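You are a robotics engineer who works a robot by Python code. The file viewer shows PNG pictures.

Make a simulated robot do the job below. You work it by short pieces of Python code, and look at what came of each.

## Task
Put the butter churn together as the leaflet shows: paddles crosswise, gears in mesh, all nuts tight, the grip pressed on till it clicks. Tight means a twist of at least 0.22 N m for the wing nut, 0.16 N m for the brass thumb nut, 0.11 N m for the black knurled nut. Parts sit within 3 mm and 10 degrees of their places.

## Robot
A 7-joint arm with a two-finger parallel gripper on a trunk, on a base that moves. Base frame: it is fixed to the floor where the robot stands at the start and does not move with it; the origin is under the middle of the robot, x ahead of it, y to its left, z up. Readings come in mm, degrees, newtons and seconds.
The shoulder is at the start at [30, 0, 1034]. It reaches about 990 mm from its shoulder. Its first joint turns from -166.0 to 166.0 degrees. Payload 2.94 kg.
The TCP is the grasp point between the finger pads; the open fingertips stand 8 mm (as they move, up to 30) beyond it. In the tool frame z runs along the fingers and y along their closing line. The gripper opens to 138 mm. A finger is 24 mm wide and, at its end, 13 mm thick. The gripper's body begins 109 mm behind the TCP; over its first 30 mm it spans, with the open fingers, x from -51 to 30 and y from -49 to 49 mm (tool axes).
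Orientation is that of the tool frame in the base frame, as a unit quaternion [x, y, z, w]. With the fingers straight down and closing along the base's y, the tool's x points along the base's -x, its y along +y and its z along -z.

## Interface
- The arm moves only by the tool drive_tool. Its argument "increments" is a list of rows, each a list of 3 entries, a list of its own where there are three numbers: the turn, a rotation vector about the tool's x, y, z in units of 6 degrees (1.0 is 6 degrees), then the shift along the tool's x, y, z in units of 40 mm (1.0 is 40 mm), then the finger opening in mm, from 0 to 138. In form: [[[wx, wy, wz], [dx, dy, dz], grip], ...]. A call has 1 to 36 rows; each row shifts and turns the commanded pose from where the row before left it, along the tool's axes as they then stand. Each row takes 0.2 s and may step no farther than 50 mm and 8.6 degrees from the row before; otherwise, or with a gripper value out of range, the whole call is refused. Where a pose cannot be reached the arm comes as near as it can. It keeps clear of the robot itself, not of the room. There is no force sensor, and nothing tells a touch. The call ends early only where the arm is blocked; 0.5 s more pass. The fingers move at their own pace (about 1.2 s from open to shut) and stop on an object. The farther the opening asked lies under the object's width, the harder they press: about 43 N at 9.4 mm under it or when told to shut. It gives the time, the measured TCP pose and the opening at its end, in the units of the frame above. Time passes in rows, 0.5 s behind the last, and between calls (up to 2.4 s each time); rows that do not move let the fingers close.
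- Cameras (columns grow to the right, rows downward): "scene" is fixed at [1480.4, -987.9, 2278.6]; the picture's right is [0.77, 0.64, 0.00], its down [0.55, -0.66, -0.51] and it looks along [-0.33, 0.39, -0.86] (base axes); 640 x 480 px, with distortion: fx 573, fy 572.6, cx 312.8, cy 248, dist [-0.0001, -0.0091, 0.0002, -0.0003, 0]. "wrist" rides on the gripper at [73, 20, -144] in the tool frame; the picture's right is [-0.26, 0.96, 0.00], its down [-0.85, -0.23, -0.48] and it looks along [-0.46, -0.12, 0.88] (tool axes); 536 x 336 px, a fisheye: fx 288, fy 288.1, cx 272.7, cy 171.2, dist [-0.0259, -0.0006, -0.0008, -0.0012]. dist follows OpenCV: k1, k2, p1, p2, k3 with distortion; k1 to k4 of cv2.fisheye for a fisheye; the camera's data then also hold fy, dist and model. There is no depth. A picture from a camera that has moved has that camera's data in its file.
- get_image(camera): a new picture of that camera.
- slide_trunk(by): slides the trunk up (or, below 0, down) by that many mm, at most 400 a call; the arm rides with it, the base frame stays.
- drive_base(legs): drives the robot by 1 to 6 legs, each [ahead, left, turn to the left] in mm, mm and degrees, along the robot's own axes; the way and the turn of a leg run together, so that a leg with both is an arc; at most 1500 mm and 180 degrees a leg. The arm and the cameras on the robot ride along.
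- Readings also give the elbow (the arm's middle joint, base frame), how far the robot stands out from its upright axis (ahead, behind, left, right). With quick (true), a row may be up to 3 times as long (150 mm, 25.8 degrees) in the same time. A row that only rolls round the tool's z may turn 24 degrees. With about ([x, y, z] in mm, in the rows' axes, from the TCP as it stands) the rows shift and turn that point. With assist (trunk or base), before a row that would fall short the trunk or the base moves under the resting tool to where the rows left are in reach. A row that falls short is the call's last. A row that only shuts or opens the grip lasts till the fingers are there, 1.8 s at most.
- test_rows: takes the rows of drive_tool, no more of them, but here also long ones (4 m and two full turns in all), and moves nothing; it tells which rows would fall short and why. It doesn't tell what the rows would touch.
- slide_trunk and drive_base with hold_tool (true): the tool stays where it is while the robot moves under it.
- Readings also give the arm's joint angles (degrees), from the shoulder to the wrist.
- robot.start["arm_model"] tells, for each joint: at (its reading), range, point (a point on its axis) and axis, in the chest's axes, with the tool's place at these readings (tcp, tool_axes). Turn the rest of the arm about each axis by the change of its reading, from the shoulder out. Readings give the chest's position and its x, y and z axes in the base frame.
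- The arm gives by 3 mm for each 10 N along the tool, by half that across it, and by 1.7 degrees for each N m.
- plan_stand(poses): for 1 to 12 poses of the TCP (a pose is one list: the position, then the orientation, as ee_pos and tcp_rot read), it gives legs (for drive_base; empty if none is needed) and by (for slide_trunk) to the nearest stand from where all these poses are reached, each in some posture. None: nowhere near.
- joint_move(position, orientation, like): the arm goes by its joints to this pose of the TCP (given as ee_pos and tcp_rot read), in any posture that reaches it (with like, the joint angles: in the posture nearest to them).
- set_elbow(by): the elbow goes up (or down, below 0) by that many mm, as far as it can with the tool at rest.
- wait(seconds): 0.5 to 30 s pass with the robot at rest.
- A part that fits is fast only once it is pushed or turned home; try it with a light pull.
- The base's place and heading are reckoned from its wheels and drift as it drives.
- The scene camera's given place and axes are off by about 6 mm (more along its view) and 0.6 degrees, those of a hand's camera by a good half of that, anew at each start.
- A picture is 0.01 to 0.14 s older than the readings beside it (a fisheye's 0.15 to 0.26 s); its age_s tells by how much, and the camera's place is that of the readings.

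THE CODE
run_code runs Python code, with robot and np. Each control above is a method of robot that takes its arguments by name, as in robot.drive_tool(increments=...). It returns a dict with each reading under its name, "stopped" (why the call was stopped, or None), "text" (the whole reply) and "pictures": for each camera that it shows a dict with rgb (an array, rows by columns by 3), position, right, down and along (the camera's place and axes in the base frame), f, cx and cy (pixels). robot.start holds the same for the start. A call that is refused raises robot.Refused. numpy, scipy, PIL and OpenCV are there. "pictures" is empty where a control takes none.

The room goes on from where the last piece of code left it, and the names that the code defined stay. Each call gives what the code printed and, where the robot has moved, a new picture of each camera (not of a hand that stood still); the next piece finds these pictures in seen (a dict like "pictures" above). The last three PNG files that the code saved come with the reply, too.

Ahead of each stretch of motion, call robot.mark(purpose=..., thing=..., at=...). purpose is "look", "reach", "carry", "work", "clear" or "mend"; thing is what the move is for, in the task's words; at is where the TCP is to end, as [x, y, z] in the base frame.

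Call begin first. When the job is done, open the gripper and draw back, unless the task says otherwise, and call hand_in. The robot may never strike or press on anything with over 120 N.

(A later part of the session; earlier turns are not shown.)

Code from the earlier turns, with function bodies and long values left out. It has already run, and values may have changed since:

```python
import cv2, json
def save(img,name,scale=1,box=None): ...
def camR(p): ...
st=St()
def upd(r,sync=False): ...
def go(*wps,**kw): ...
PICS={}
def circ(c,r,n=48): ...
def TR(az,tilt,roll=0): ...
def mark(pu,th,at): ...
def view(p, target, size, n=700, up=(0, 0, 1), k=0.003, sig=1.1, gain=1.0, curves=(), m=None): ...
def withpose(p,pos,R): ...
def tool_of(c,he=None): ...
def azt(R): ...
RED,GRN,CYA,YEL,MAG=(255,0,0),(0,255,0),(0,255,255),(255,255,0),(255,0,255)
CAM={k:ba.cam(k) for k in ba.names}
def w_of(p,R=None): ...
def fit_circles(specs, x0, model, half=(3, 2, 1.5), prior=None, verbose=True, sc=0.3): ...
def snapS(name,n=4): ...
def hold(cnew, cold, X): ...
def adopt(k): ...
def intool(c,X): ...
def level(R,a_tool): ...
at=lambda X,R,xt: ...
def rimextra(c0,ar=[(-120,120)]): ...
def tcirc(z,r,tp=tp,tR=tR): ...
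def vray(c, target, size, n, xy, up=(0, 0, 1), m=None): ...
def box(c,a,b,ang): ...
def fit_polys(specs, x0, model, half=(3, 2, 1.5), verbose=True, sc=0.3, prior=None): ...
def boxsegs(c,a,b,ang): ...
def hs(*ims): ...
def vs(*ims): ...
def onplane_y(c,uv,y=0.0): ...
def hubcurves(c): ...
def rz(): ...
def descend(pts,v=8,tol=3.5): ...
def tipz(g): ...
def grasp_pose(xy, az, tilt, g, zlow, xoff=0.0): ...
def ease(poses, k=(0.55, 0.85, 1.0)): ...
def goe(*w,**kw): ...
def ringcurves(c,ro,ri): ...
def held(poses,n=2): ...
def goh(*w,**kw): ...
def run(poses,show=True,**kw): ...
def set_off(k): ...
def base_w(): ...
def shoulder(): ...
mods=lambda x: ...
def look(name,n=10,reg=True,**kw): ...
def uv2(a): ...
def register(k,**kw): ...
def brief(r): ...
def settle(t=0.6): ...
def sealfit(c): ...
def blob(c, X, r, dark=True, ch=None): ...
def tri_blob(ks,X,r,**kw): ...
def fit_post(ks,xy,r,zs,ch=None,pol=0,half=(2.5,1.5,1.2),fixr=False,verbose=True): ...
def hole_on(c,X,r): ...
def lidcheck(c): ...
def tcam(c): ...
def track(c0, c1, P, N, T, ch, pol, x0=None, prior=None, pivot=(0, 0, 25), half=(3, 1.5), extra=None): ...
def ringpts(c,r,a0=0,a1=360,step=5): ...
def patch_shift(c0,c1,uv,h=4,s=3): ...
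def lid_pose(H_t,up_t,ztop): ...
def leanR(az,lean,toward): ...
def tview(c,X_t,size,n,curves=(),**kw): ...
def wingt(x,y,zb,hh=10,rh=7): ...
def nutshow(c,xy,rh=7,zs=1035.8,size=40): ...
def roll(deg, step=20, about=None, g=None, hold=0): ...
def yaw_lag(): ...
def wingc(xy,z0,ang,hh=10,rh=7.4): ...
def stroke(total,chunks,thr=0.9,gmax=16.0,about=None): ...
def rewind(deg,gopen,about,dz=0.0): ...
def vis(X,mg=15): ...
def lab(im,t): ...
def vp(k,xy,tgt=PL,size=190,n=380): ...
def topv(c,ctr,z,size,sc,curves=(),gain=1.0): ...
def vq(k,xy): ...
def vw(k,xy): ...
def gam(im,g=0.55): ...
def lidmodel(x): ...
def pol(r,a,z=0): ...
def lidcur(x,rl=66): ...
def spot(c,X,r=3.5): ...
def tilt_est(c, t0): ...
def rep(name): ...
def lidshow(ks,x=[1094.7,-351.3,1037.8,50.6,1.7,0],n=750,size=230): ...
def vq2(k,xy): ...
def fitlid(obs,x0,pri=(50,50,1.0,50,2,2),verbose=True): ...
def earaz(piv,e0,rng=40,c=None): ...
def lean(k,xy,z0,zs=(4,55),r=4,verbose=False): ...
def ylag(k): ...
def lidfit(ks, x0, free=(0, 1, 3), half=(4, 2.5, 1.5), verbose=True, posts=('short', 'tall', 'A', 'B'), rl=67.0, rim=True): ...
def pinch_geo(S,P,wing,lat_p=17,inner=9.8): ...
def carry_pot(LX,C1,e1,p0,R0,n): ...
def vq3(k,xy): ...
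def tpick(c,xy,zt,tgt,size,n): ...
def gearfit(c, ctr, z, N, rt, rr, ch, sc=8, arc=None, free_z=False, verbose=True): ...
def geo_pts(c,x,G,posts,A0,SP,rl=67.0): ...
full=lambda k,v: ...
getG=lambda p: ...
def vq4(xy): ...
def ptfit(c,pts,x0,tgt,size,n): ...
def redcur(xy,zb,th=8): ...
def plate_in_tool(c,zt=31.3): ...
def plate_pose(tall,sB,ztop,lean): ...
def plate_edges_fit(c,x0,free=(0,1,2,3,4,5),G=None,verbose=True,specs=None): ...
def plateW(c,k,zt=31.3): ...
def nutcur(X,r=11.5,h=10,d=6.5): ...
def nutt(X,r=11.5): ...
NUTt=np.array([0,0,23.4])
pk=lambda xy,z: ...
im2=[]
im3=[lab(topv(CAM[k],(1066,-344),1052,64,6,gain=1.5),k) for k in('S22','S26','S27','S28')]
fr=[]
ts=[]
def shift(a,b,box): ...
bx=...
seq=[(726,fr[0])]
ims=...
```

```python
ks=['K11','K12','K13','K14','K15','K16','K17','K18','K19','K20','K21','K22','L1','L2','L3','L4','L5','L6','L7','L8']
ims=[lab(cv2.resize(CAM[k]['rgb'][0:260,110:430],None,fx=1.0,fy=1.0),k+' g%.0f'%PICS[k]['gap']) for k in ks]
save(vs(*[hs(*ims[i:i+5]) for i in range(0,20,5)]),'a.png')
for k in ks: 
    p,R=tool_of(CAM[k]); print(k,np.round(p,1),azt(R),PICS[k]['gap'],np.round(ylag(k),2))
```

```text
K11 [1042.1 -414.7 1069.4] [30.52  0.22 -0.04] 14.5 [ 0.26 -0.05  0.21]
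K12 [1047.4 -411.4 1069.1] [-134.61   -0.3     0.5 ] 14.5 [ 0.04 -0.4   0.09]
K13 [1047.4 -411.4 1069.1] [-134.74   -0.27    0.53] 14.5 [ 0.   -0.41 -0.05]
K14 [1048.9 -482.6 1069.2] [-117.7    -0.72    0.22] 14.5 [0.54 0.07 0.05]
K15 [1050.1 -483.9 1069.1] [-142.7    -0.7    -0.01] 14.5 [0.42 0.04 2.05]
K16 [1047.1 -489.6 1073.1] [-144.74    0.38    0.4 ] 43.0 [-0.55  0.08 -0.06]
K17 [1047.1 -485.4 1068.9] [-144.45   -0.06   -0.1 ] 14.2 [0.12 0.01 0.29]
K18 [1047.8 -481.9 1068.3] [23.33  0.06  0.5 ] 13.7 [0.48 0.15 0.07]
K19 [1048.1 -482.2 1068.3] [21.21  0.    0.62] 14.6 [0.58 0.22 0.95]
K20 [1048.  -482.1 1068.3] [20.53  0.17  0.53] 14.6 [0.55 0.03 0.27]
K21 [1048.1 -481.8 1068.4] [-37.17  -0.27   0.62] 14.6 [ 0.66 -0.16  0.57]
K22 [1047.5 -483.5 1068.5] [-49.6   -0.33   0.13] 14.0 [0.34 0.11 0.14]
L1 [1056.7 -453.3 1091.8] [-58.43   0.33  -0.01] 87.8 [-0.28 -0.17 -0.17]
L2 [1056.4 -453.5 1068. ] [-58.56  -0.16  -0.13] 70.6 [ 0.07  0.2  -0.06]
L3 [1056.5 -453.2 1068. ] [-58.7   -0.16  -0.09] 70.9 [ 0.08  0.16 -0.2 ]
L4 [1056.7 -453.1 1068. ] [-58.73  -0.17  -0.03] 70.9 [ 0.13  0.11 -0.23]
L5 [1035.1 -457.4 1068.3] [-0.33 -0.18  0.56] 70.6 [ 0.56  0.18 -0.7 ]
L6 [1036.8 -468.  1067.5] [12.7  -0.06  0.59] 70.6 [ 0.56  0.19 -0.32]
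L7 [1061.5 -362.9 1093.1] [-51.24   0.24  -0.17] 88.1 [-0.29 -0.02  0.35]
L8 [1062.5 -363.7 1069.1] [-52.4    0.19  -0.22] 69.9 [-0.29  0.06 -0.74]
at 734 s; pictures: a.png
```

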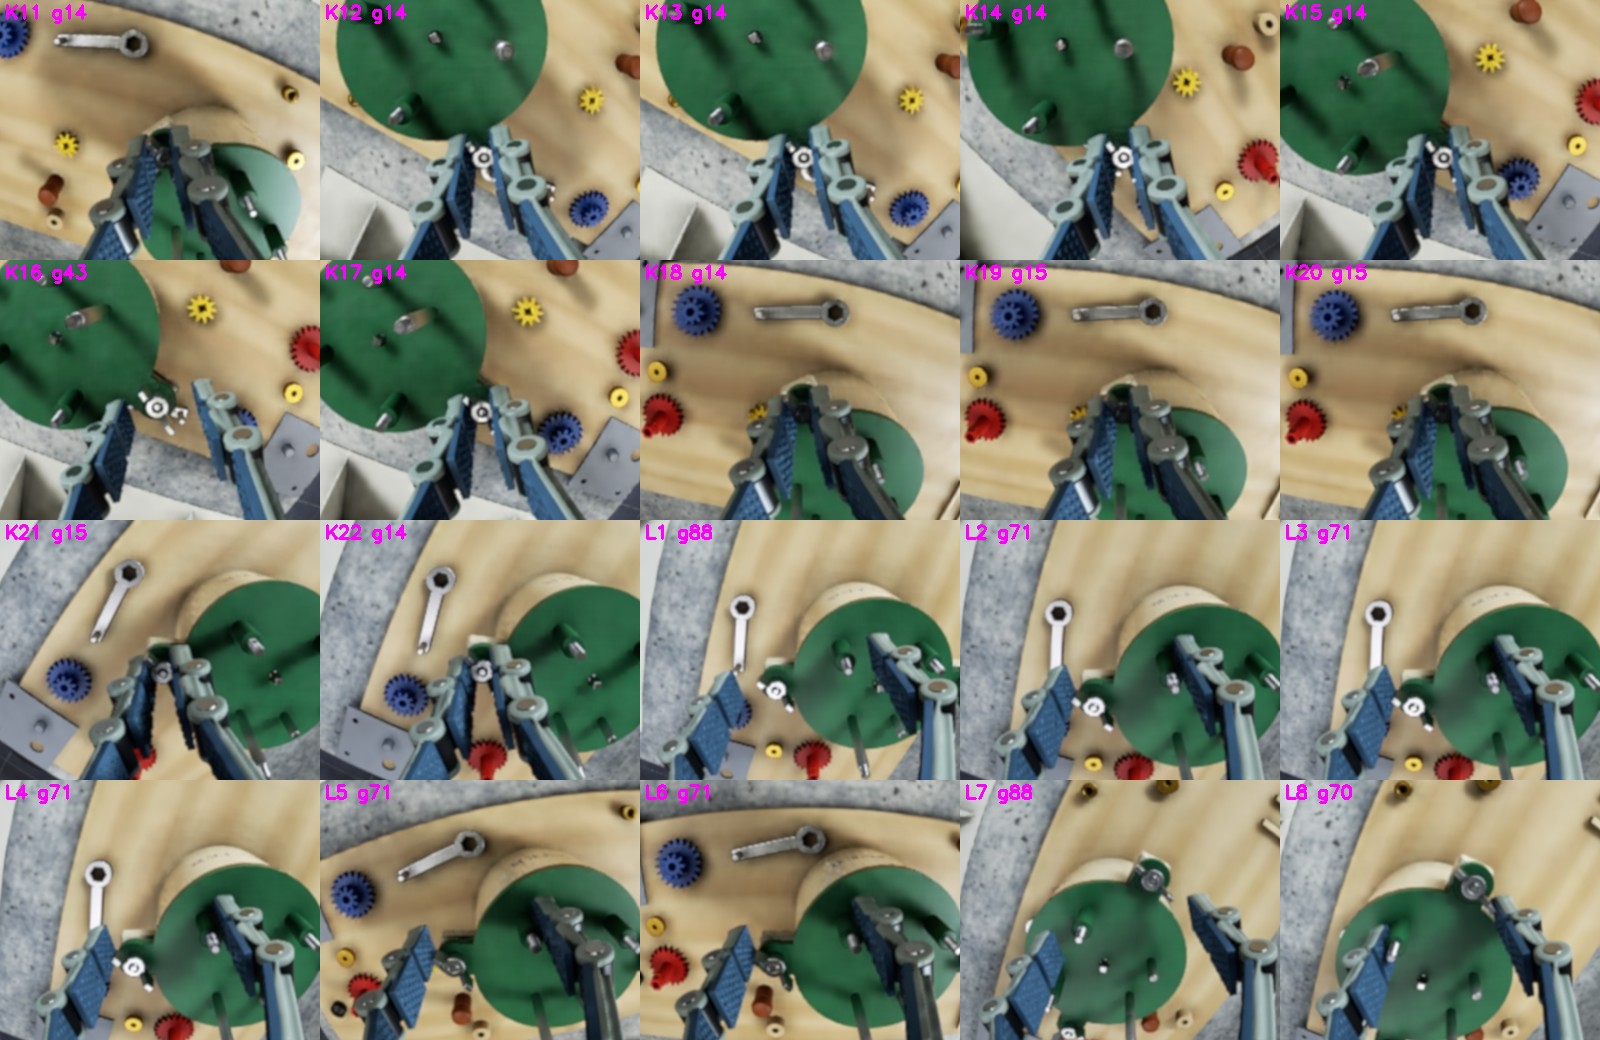

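```python
look('R4'); c=CAM['R4']
tg=[1055,-429,1068]
save(view(c,tg,150,1000),'a.png')
B0=np.array([1030.5,-461.5,1068]); A0=np.array([1032.1,-396.2,1068]); T0=np.array([1094.4,-450.4,1107])
save(hs(view(c,B0,24,500,gain=1.5,curves=[(circ(B0,4),RED),(circ(B0+[0,0,10.5],2.6),CYA)]),view(c,A0,24,500,gain=1.5,curves=[(circ(A0,4),RED),(circ(A0+[0,0,10.5],2.6),CYA)]),view(c,T0,24,500,gain=1.3,curves=[(circ(T0,2.6),CYA)])),'b.png')
```

```text
R4 n 2027 med px 0.13 tool [1031.61 -453.2  1144.96] [-156.03   -0.02   -0.28] d [-0.1   0.09 -0.17  1.3   0.42  0.51] sd [0.02 0.02 0.01 0.15 0.14 0.21] vs cmd 
   true - cmd [ 0.61 -2.9   3.96] [ 0.27  0.1  -0.03]
at 734 s; pictures: a.png, b.png
```

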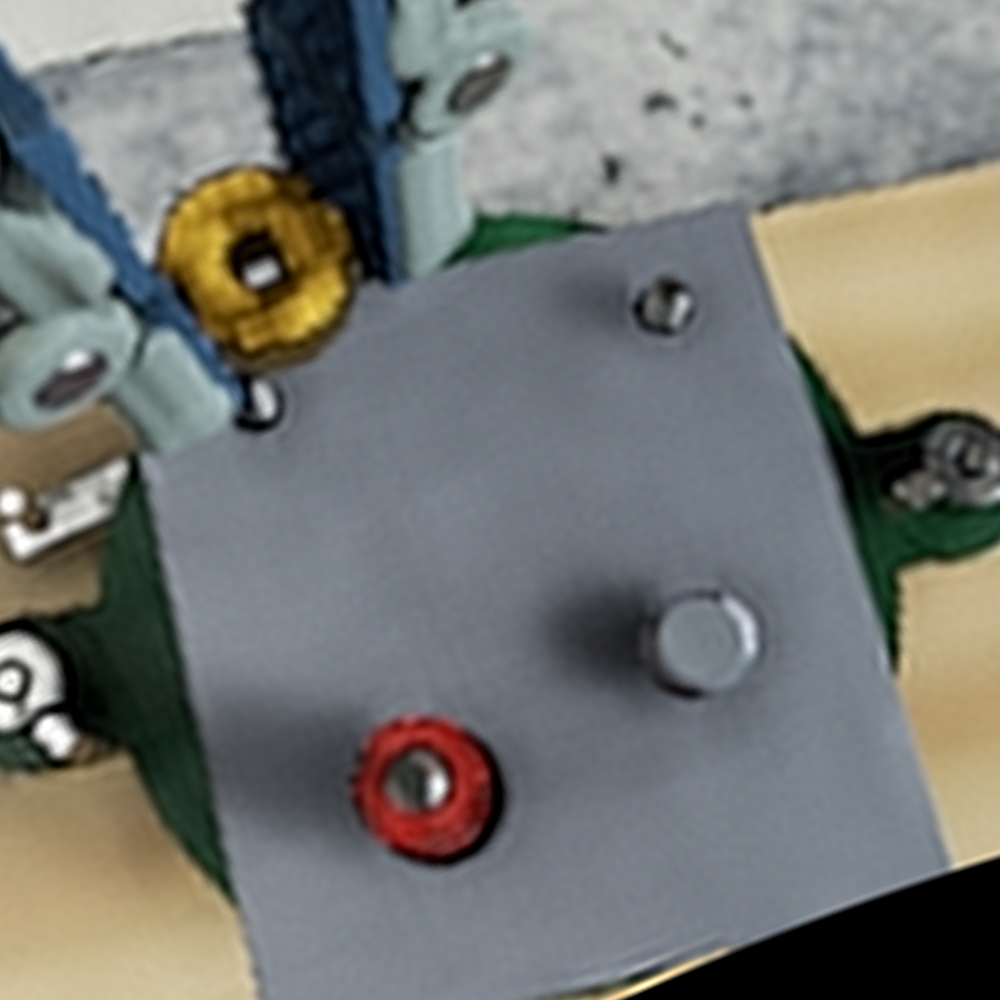

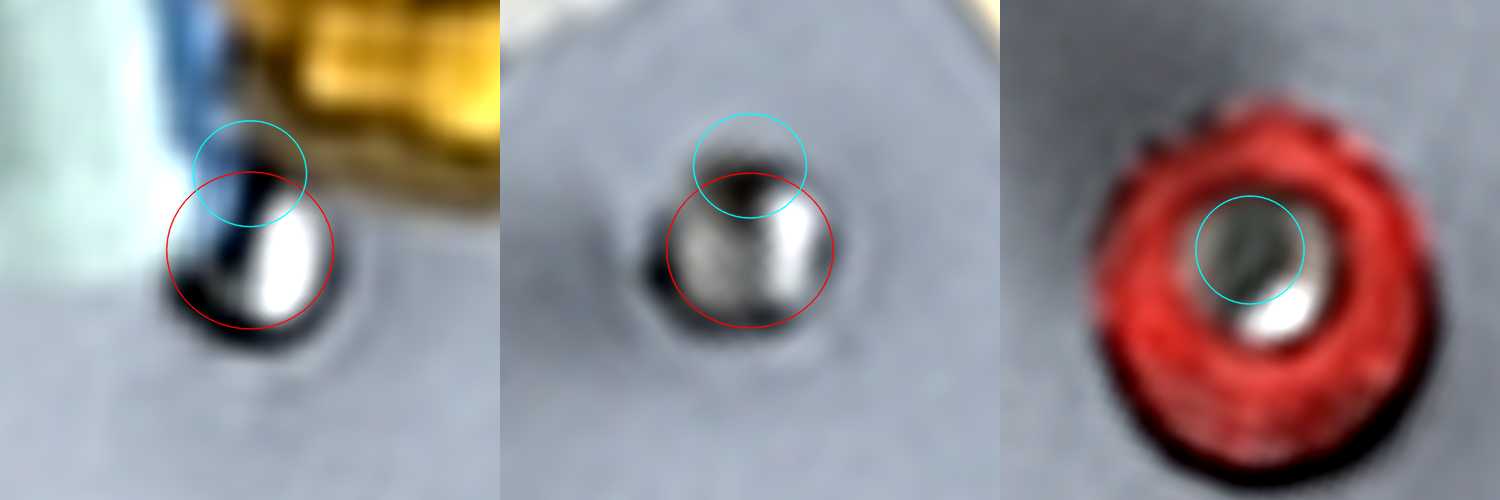

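```python
adopt('R4'); SB=np.array([1031.3,-461.1]); mark('carry','brass thumb nut',[*SB,1104])
goe(dict(p=[*SB,1126],R=TR(208,0),n=1),dict(p=[*SB,1114.5],R=TR(210,0),v=8)); settle(0.6); look('R5'); c=CAM['R5']
save(hs(view(c,A0,24,500,gain=1.5,curves=[(circ(A0,4),RED),(circ(A0+[0,0,10.5],2.6),CYA)]),view(c,T0,24,500,gain=1.3,curves=[(circ(T0,2.6),CYA)]),tview(c,NUTt+[3,0,0],40,500,gain=1.4,curves=nutt(NUTt))),'b.png')
```

```text
t 734.9 pos [1030.7 -460.3 1112.9] err [-0.6  0.8 -1.6] rot err [-0.05 -0.25  0.4 ] gap 22.4 J [54.5, 41.6, 13.8, 70.9, -10.0, 68.7, -164.9] stop None
R5 n 1604 med px 0.12 tool [1031.34 -459.81 1113.22] [-149.73   -0.01    0.2 ] d [-0.14  0.01 -0.3   2.08  0.74  0.16] sd [0.03 0.02 0.02 0.15 0.17 0.24] vs cmd 
   true - cmd [ 0.04  1.29 -1.28] [-0.16 -0.11  0.27]
at 736 s; pictures: scene, wrist, b.png
```

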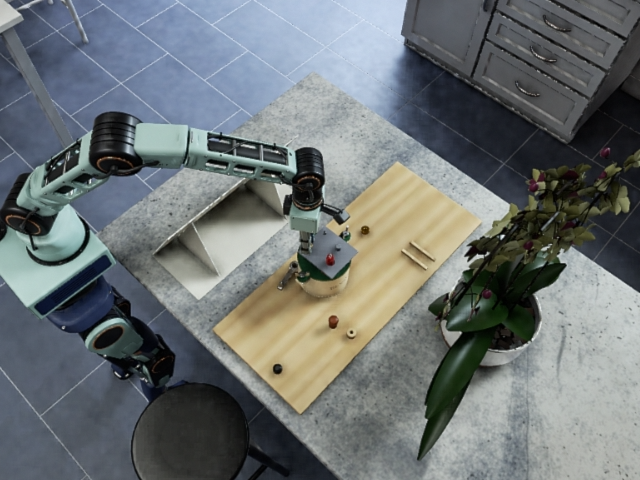

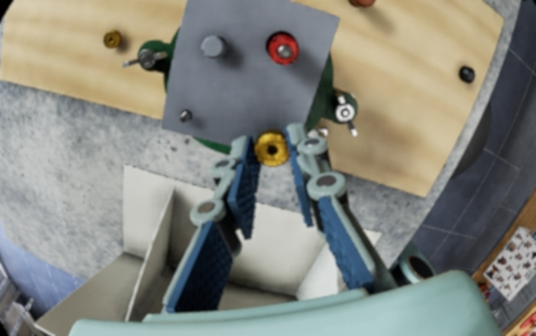

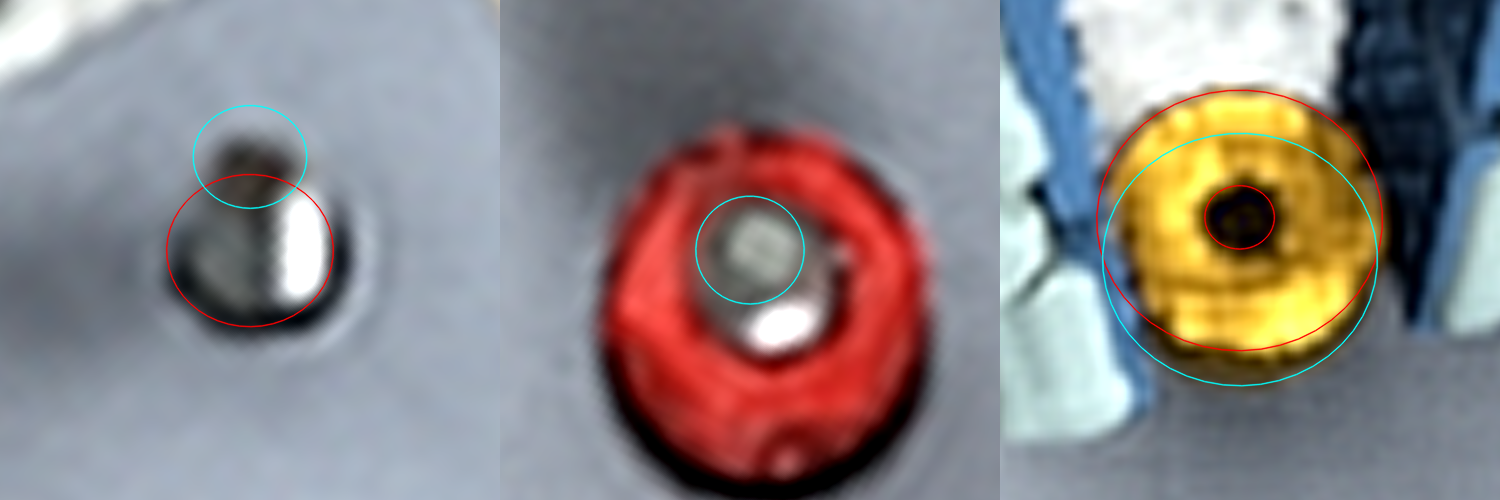

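```python
adopt('R5'); SB=np.array([1030.9,-460.7]); R=TR(210,0)
go(dict(p=[*SB,1112.6],R=R,n=1),show=False)
descend([[*SB,1108.5],[*SB,1105.0]],v=3,tol=2.2); settle(0.5); look('R6'); c=CAM['R6']
save(hs(view(c,A0,24,500,gain=1.5,curves=[(circ(A0,4),RED),(circ(A0+[0,0,10.5],2.6),CYA)]),view(c,T0,24,500,gain=1.3,curves=[(circ(T0,2.6),CYA)]),tview(c,NUTt+[3,0,0],40,500,gain=1.4,curves=nutt(NUTt))),'b.png')
```

```text
at [1030.9 -460.7 1108.5] lag [ 0.31 -0.67 -0.4 ] gap 22.4
at [1030.9 -460.7 1105. ] lag [ 0.21 -1.07  2.8 ] gap 22.4
BLOCKED?
R6 n 1577 med px 0.12 tool [1030.58 -461.1  1106.87] [-150.19   -0.12   -0.17] d [-0.08 -0.   -0.21  2.18 -0.25  1.79] sd [0.02 0.02 0.02 0.15 0.17 0.23] vs cmd 
   true - cmd [-0.32 -0.4   1.87] [ 0.21 -0.02 -0.19]
at 744 s; pictures: scene, wrist, b.png
```

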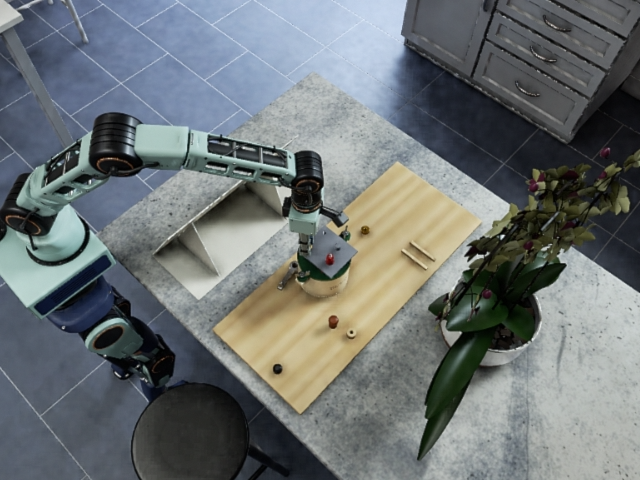

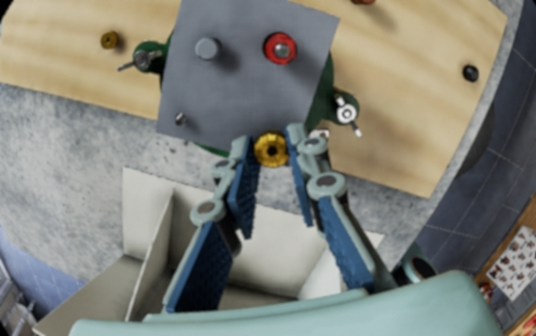

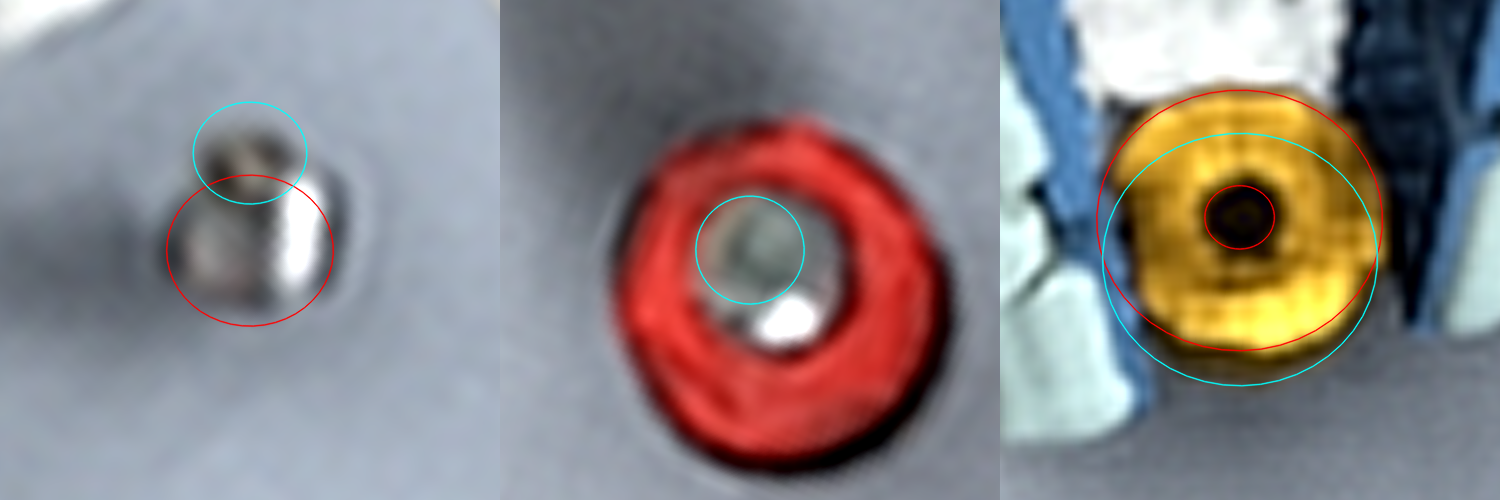

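```python
mark('work','brass thumb nut',[*SB,1101])
def nut_top(c,ztool=None):
    tp,tR=tool_of(c); return tp+tR.apply(NUTt)
roll(180,24); print(st.gap,w_of(st.mp),st.last['joint angles'])
roll(168,24); print(st.gap,w_of(st.mp),st.last['joint angles']); settle(0.5); look('R7',n=6); c=CAM['R7']
save(hs(view(c,[1055,-429,1068],170,700),tview(c,NUTt+[3,0,0],40,700,gain=1.4,curves=nutt(NUTt))),'b.png')
```

```text
22.4 [1030.71 -460.97 1104.7 ] [31.7, 43.0, -25.2, 72.3, 18.2, 68.1, -1.4]
22.4 [1029.51 -461.77 1105.1 ] [16.2, 53.3, -57.4, 72.3, 44.1, 76.5, 152.4]
R7 n 1265 med px 0.13 tool [1030.35 -461.16 1104.11] [-138.32   -0.16    0.12] d [ 0.02  0.09 -0.26  1.1   1.51  0.85] sd [0.03 0.02 0.01 0.11 0.16 0.09] vs cmd 
   true - cmd [-0.55 -0.46 -0.89] [ 0.02 -0.2  -0.32]
at 751 s; pictures: scene, wrist, b.png
```

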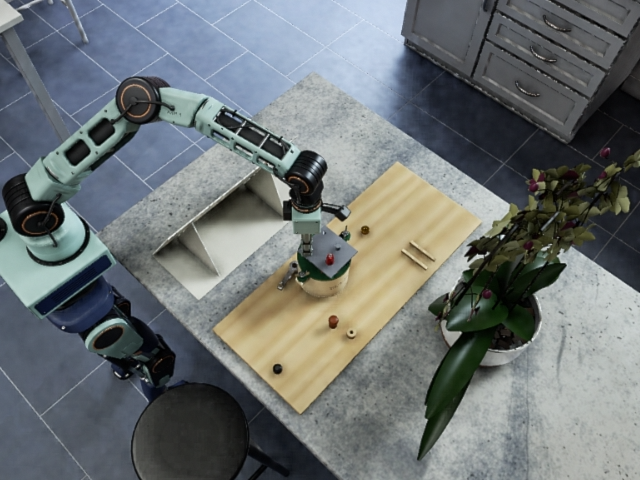

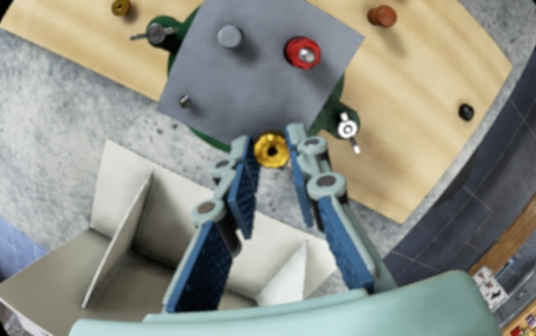

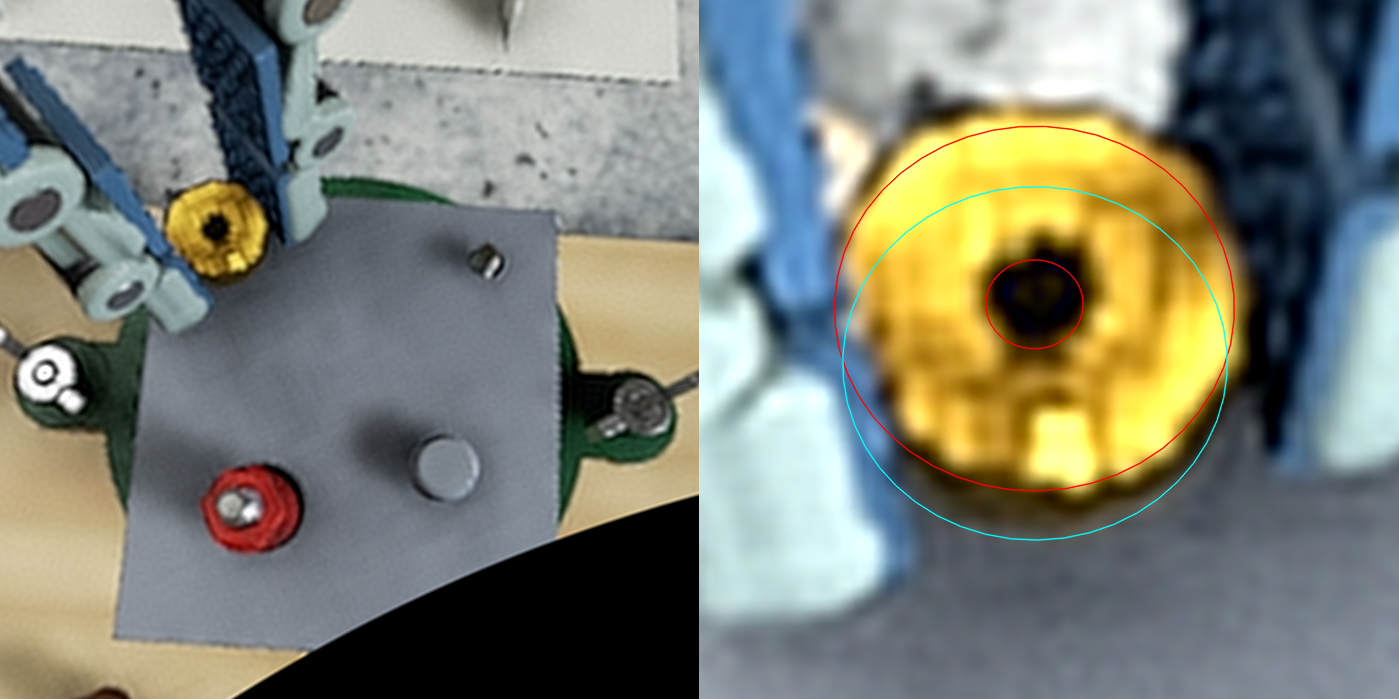

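```python
def cyc(dz,g=20.0,gopen=30,total=348,chunks=(100,95,80,73),back=348):
    run([(st.p,st.R,gopen)],False)
    roll(-back,24)
    if dz: run([(st.p+[0,0,dz],st.R,gopen)],False)
    run([(st.p,st.R,g)],False); out=[st.gap]
    for d in chunks:
        roll(d,24); out.append(st.gap)
    print('gaps',out,'z %.1f cmd %.1f'%(w_of(st.mp)[2],st.p[2]),'j7',st.last['joint angles'][6],'t',st.last['clock'])
def nutview(k):
    c=CAM[k]; return hs(lab(topv(c,[1062,-431],1068,190,3.2),k),tview(c,NUTt+[3,0,0],40,608,gain=1.4,curves=nutt(NUTt)))
cyc(-0.6); settle(0.5); look('R8',n=6); save(vs(nutview('R7'),nutview('R8')),'a.png')
```

```text
gaps [23.7, 23.7, 22.5, 22.5, 22.5] z 1103.6 cmd 1104.4 j7 151.7 t 761.7
R8 n 1244 med px 0.14 tool [1030.66 -461.03 1103.3 ] [-138.03    0.04    0.05] d [-0.04 -0.01 -0.18  1.01  0.85  0.88] sd [0.03 0.02 0.01 0.11 0.16 0.09] vs cmd 
   true - cmd [-0.24 -0.33 -1.1 ] [-0.06 -0.01 -0.03]
at 762 s; pictures: scene, wrist, a.png
```

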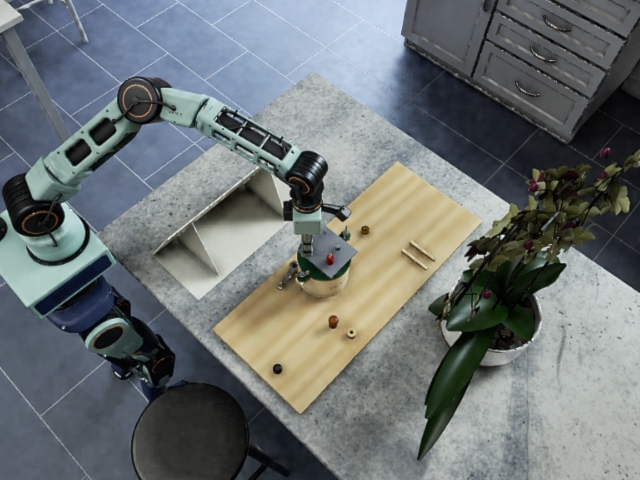

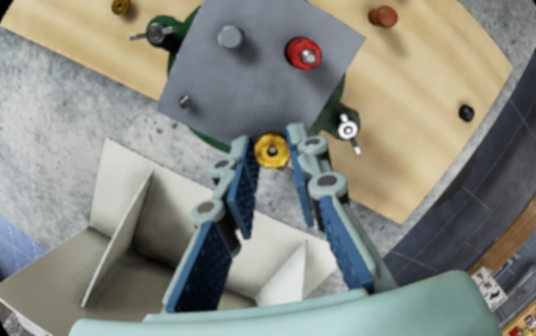

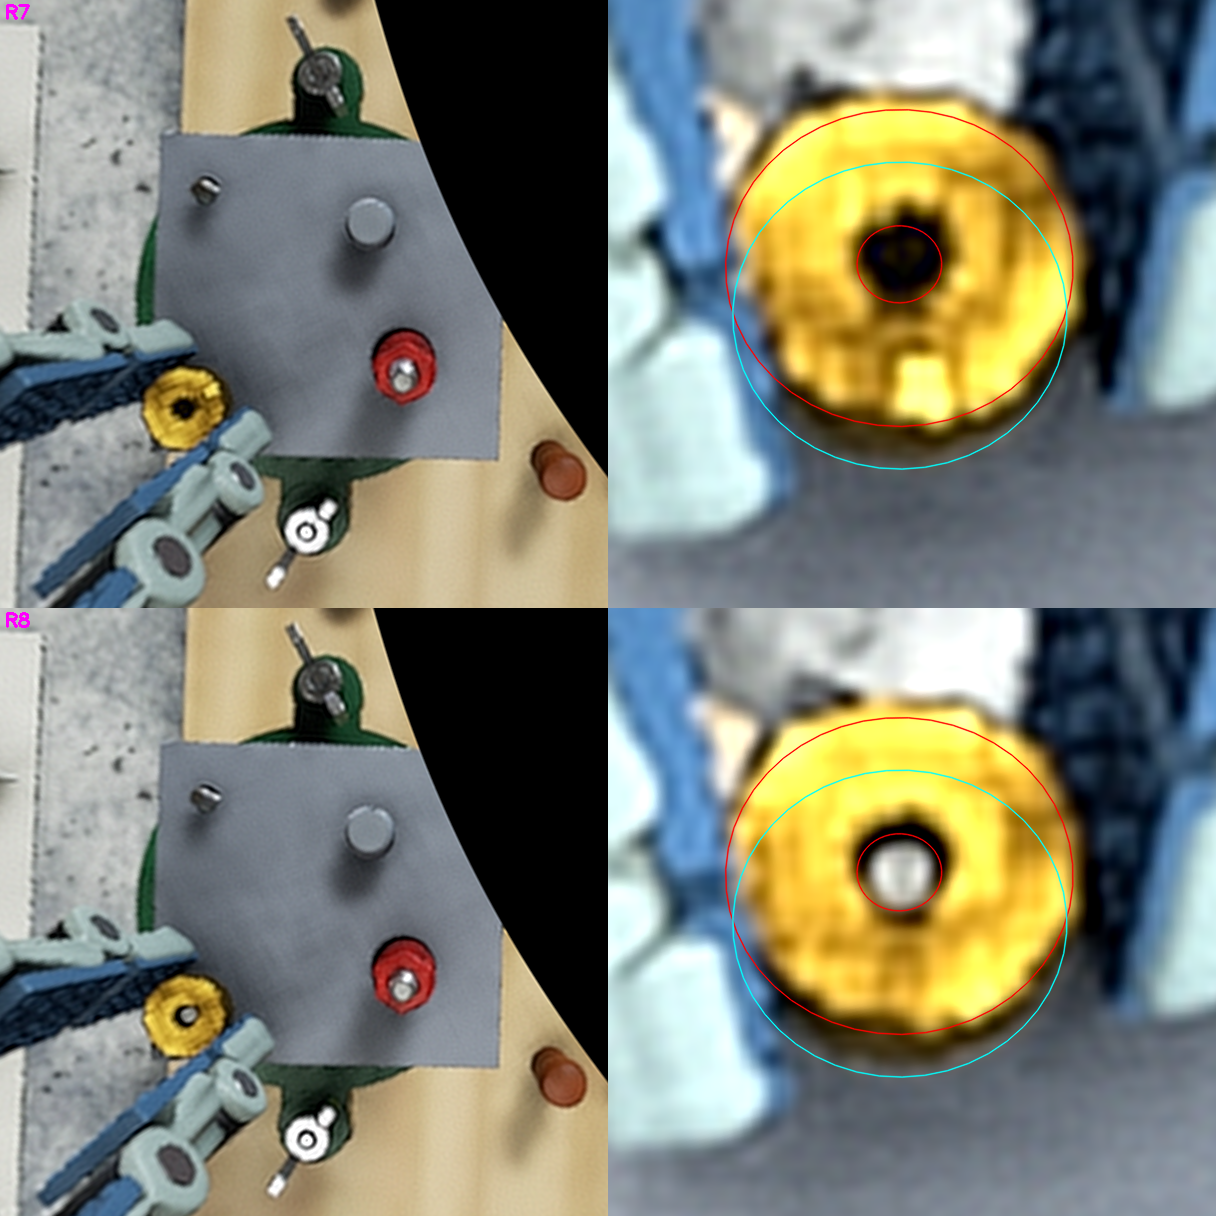

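```python
cyc(-1.0,back=360,chunks=(100,95,85,80)); settle(0.5); look('R9',n=6); save(vs(nutview('R8'),nutview('R9')),'a.png')
```

```text
gaps [22.3, 22.3, 22.3, 22.3, 22.3] z 1102.5 cmd 1103.4 j7 155.7 t 774.3
R9 n 1257 med px 0.13 tool [1030.98 -460.83 1102.24] [-138.15    0.08   -0.19] d [-0.06  0.03 -0.29  1.22  0.9  -0.45] sd [0.03 0.02 0.01 0.11 0.16 0.09] vs cmd 
   true - cmd [ 0.08 -0.13 -1.16] [ 0.09  0.18 -0.15]
at 775 s; pictures: scene, wrist, a.png
```

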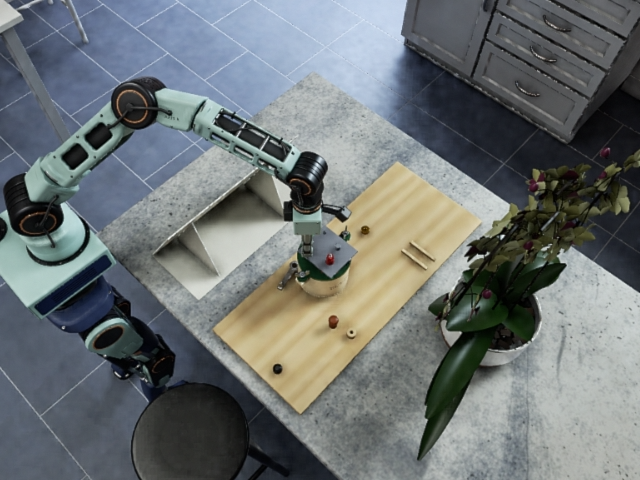

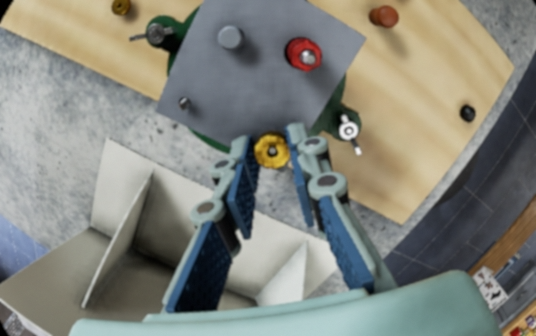

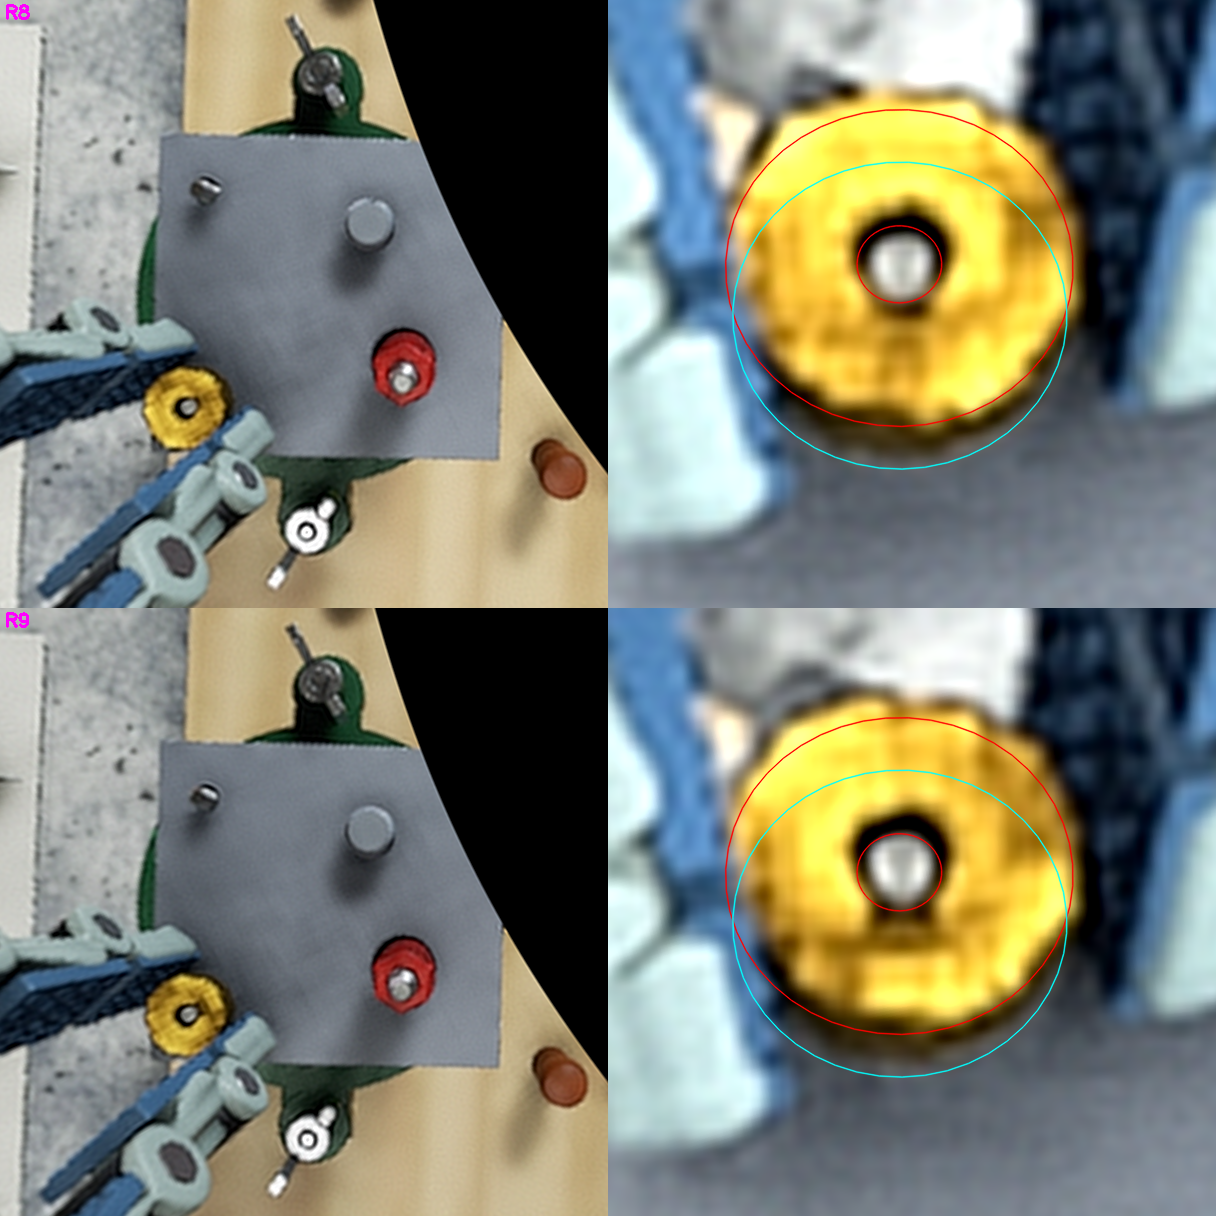

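```python
def cyc(dz,g=20.0,gopen=30,chunks=(120,120,120),back=360):
    run([(st.p,st.R,gopen)],False)
    roll(-back,24)
    if dz: run([(st.p+[0,0,dz],st.R,gopen)],False)
    run([(st.p,st.R,g)],False); out=[st.gap]; done=0
    for d in chunks:
        roll(d,24); out.append(st.gap); done+=d
        if st.gap>min(out)+0.35: break
    print('gaps',out,'turned',done,'z %.1f cmd %.1f'%(w_of(st.mp)[2],st.p[2]),'j7',st.last['joint angles'][6],'t',st.last['clock']); return done
cyc(-1.0,chunks=(96,96,96,72)); settle(0.5); look('R10',n=6); save(vs(nutview('R9'),nutview('R10')),'a.png')
```

```text
gaps [22.3, 22.3, 22.3, 22.3, 22.3] turned 360 z 1100.1 cmd 1102.4 j7 155.3 t 785.8
R10 n 1240 med px 0.14 tool [1029.93 -460.76 1100.53] [-138.28   -0.06   -0.13] d [-0.1   0.04 -0.25  0.81  1.14 -0.23] sd [0.03 0.02 0.01 0.11 0.16 0.09] vs cmd 
   true - cmd [-0.97 -0.06 -1.87] [ 0.14  0.04 -0.28]
at 786 s; pictures: scene, wrist, a.png
```

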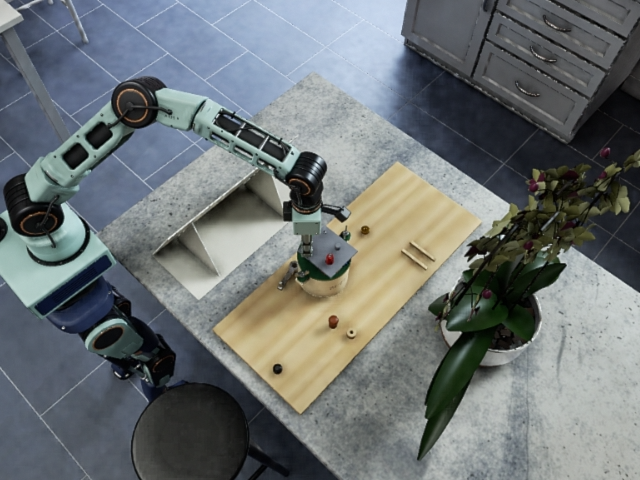

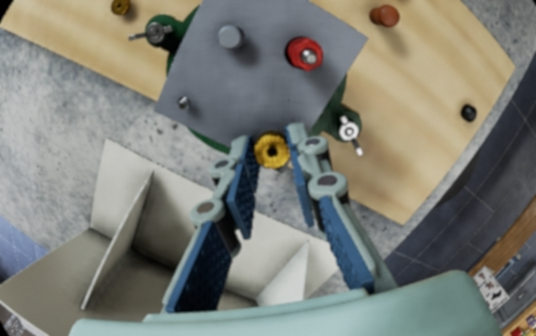

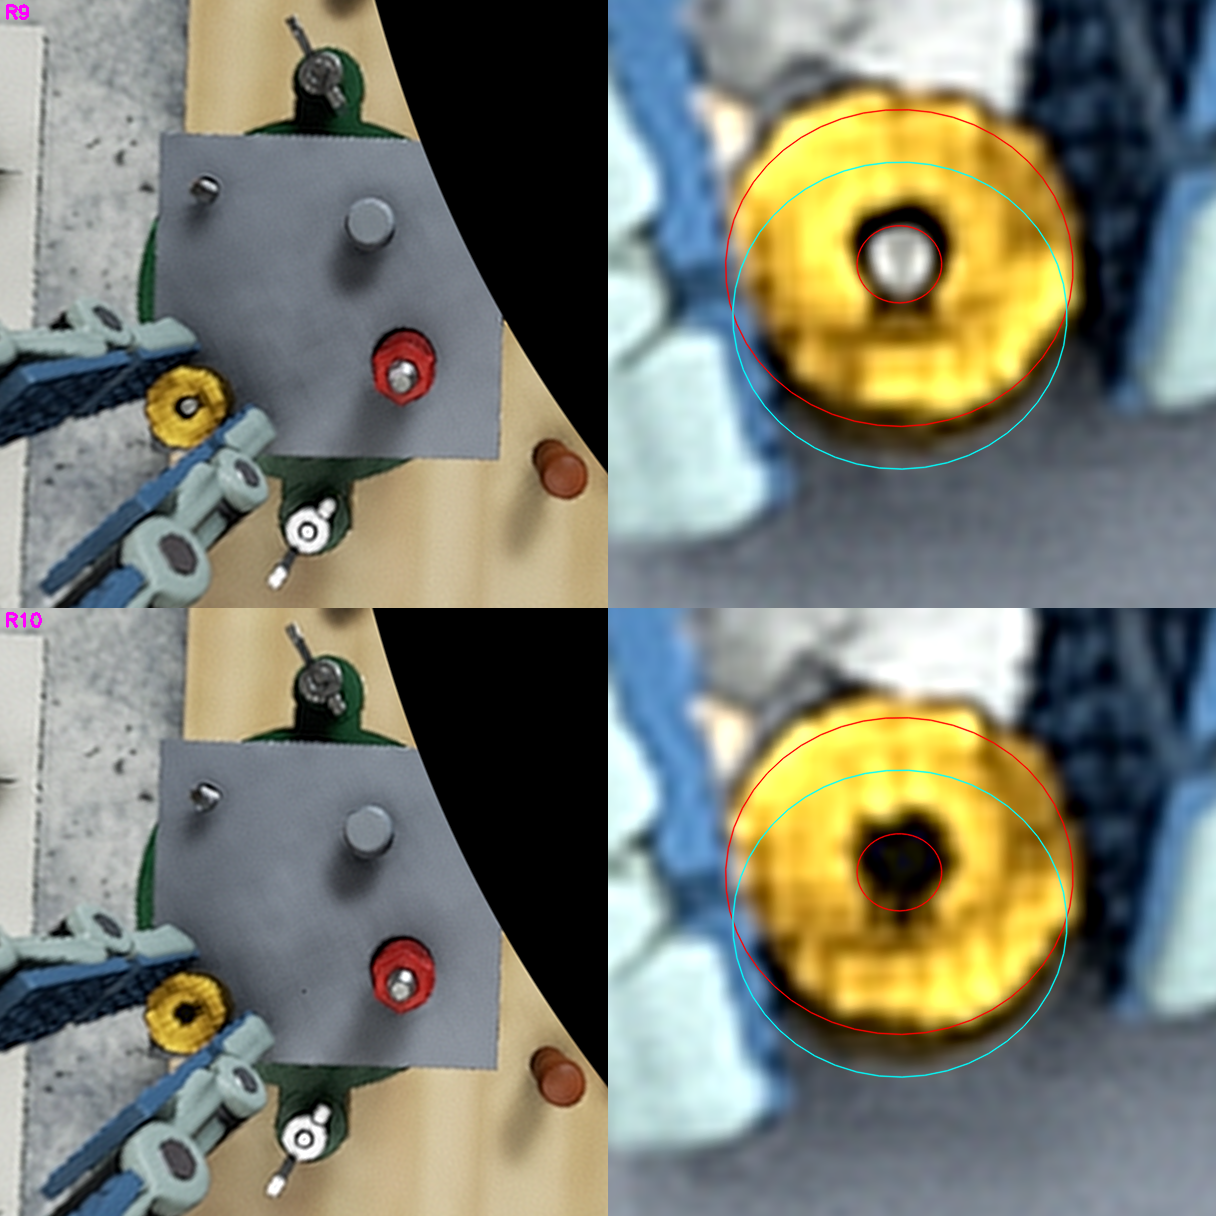

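```python
def plate_az(c=None,x0=None,verbose=False):
    # heading of the plate from its edges in the scene picture: returns (cx,cy,az) of the plate frame at the knob
    if c is None:
        p=robot.get_image(camera='scene')['pictures']['scene']; c=withpose(dict(p),CAM['S']['position'],camR(CAM['S'])); c['f32']=c['rgb'].astype(np.float32)
    return c
run([(st.p,st.R,30)],False); roll(-360,24); run([(st.p+[0,0,-0.3],st.R,30)],False); run([(st.p,st.R,20)],False); print(st.gap); g0=st.gap; done=0
while done<350:
    roll(45,22.5); done+=45; l=yaw_lag(); print(done,st.gap,np.round(l,2),'z %.1f'%w_of(st.mp)[2])
    if st.gap>g0+0.35 or done%90==0 and False: break
    if done>=90 and done%90==0:
        break
settle(0.5); look('R11',n=6); save(vs(nutview('R10'),nutview('R11')),'a.png')
```

```text
22.1
45 23.7 [ 0.05 -0.07] z 1098.8
R11 n 1375 med px 0.14 tool [1029.96 -460.94 1098.84] [176.84  -0.02   0.16] d [-0.04  0.13 -0.23  0.81 -0.47 -0.43] sd [0.02 0.03 0.02 0.17 0.15 0.17] vs cmd 
   true - cmd [-0.94 -0.24 -3.26] [-0.16 -0.01 -0.16]
at 797 s; pictures: scene, wrist, a.png
```

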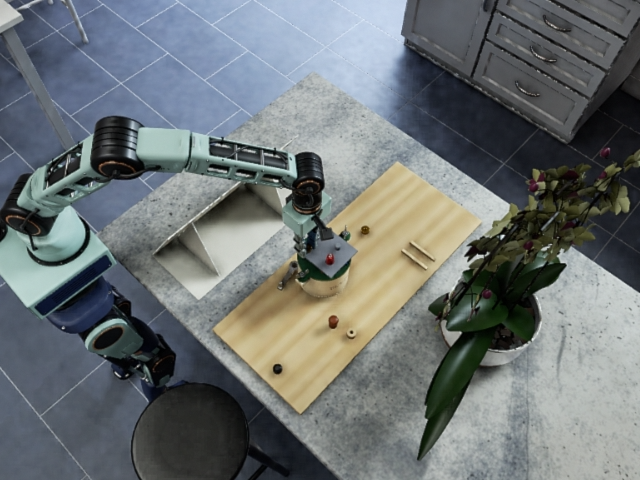

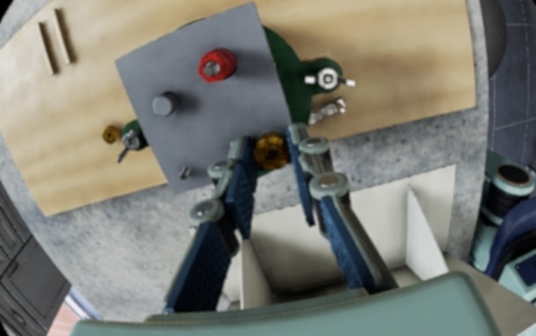

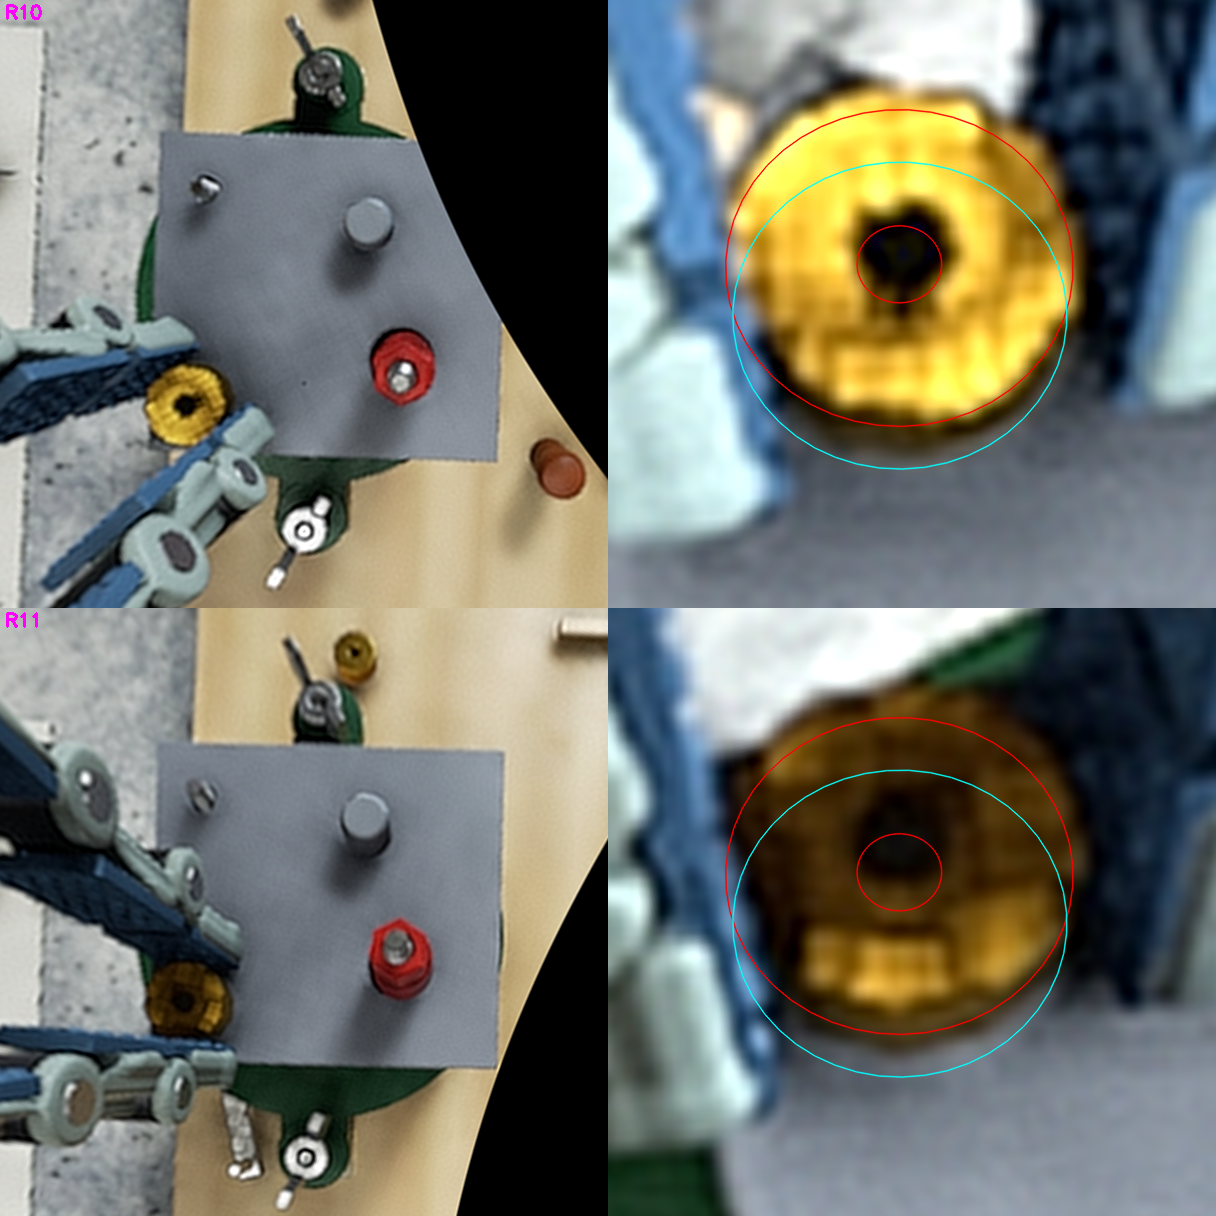

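```python
def nut_center(k,zs=(17,26),gain=None):
    c=CAM[k]; tc_=tcam(c)
    x=fit_circles([(tc_,0,[(120,215)],0,None),(tc_,0,[(-50,40)],0,None)],[0,0],lambda x:[([x[0],x[1],22],11.6)],verbose=False)
    return x
ims=[]
for k in ('R6','R7','R8','R9','R10','R11'):
    c=CAM[k]; X=np.array([1030.6,-460.9,1080]); g=2.5 if k=='R11' else 1.2
    ims.append(lab(view(c,X,36,500,gain=g,curves=[(circ(X,11.6),RED),(circ(X,3),RED),(circ(X-[0,0,9.5],11.6),CYA)]),k))
save(vs(hs(*ims[:3]),hs(*ims[3:])),'a.png')
ims=[]
for k in ('R6','R7','R8','R9','R10','R11'):
    c=CAM[k]; ims.append(lab(np.vstack([view(c,X_,24,250,gain=1.3,curves=[(circ(X_,r_),CYA)]) for X_,r_ in((T0,2.6),(A0+[0.5,0,10],2.6),(np.array([1085,-407.5,1079]),7))]),k))
save(hs(*ims),'b.png')
```

```text
at 797 s; pictures: a.png, b.png
```

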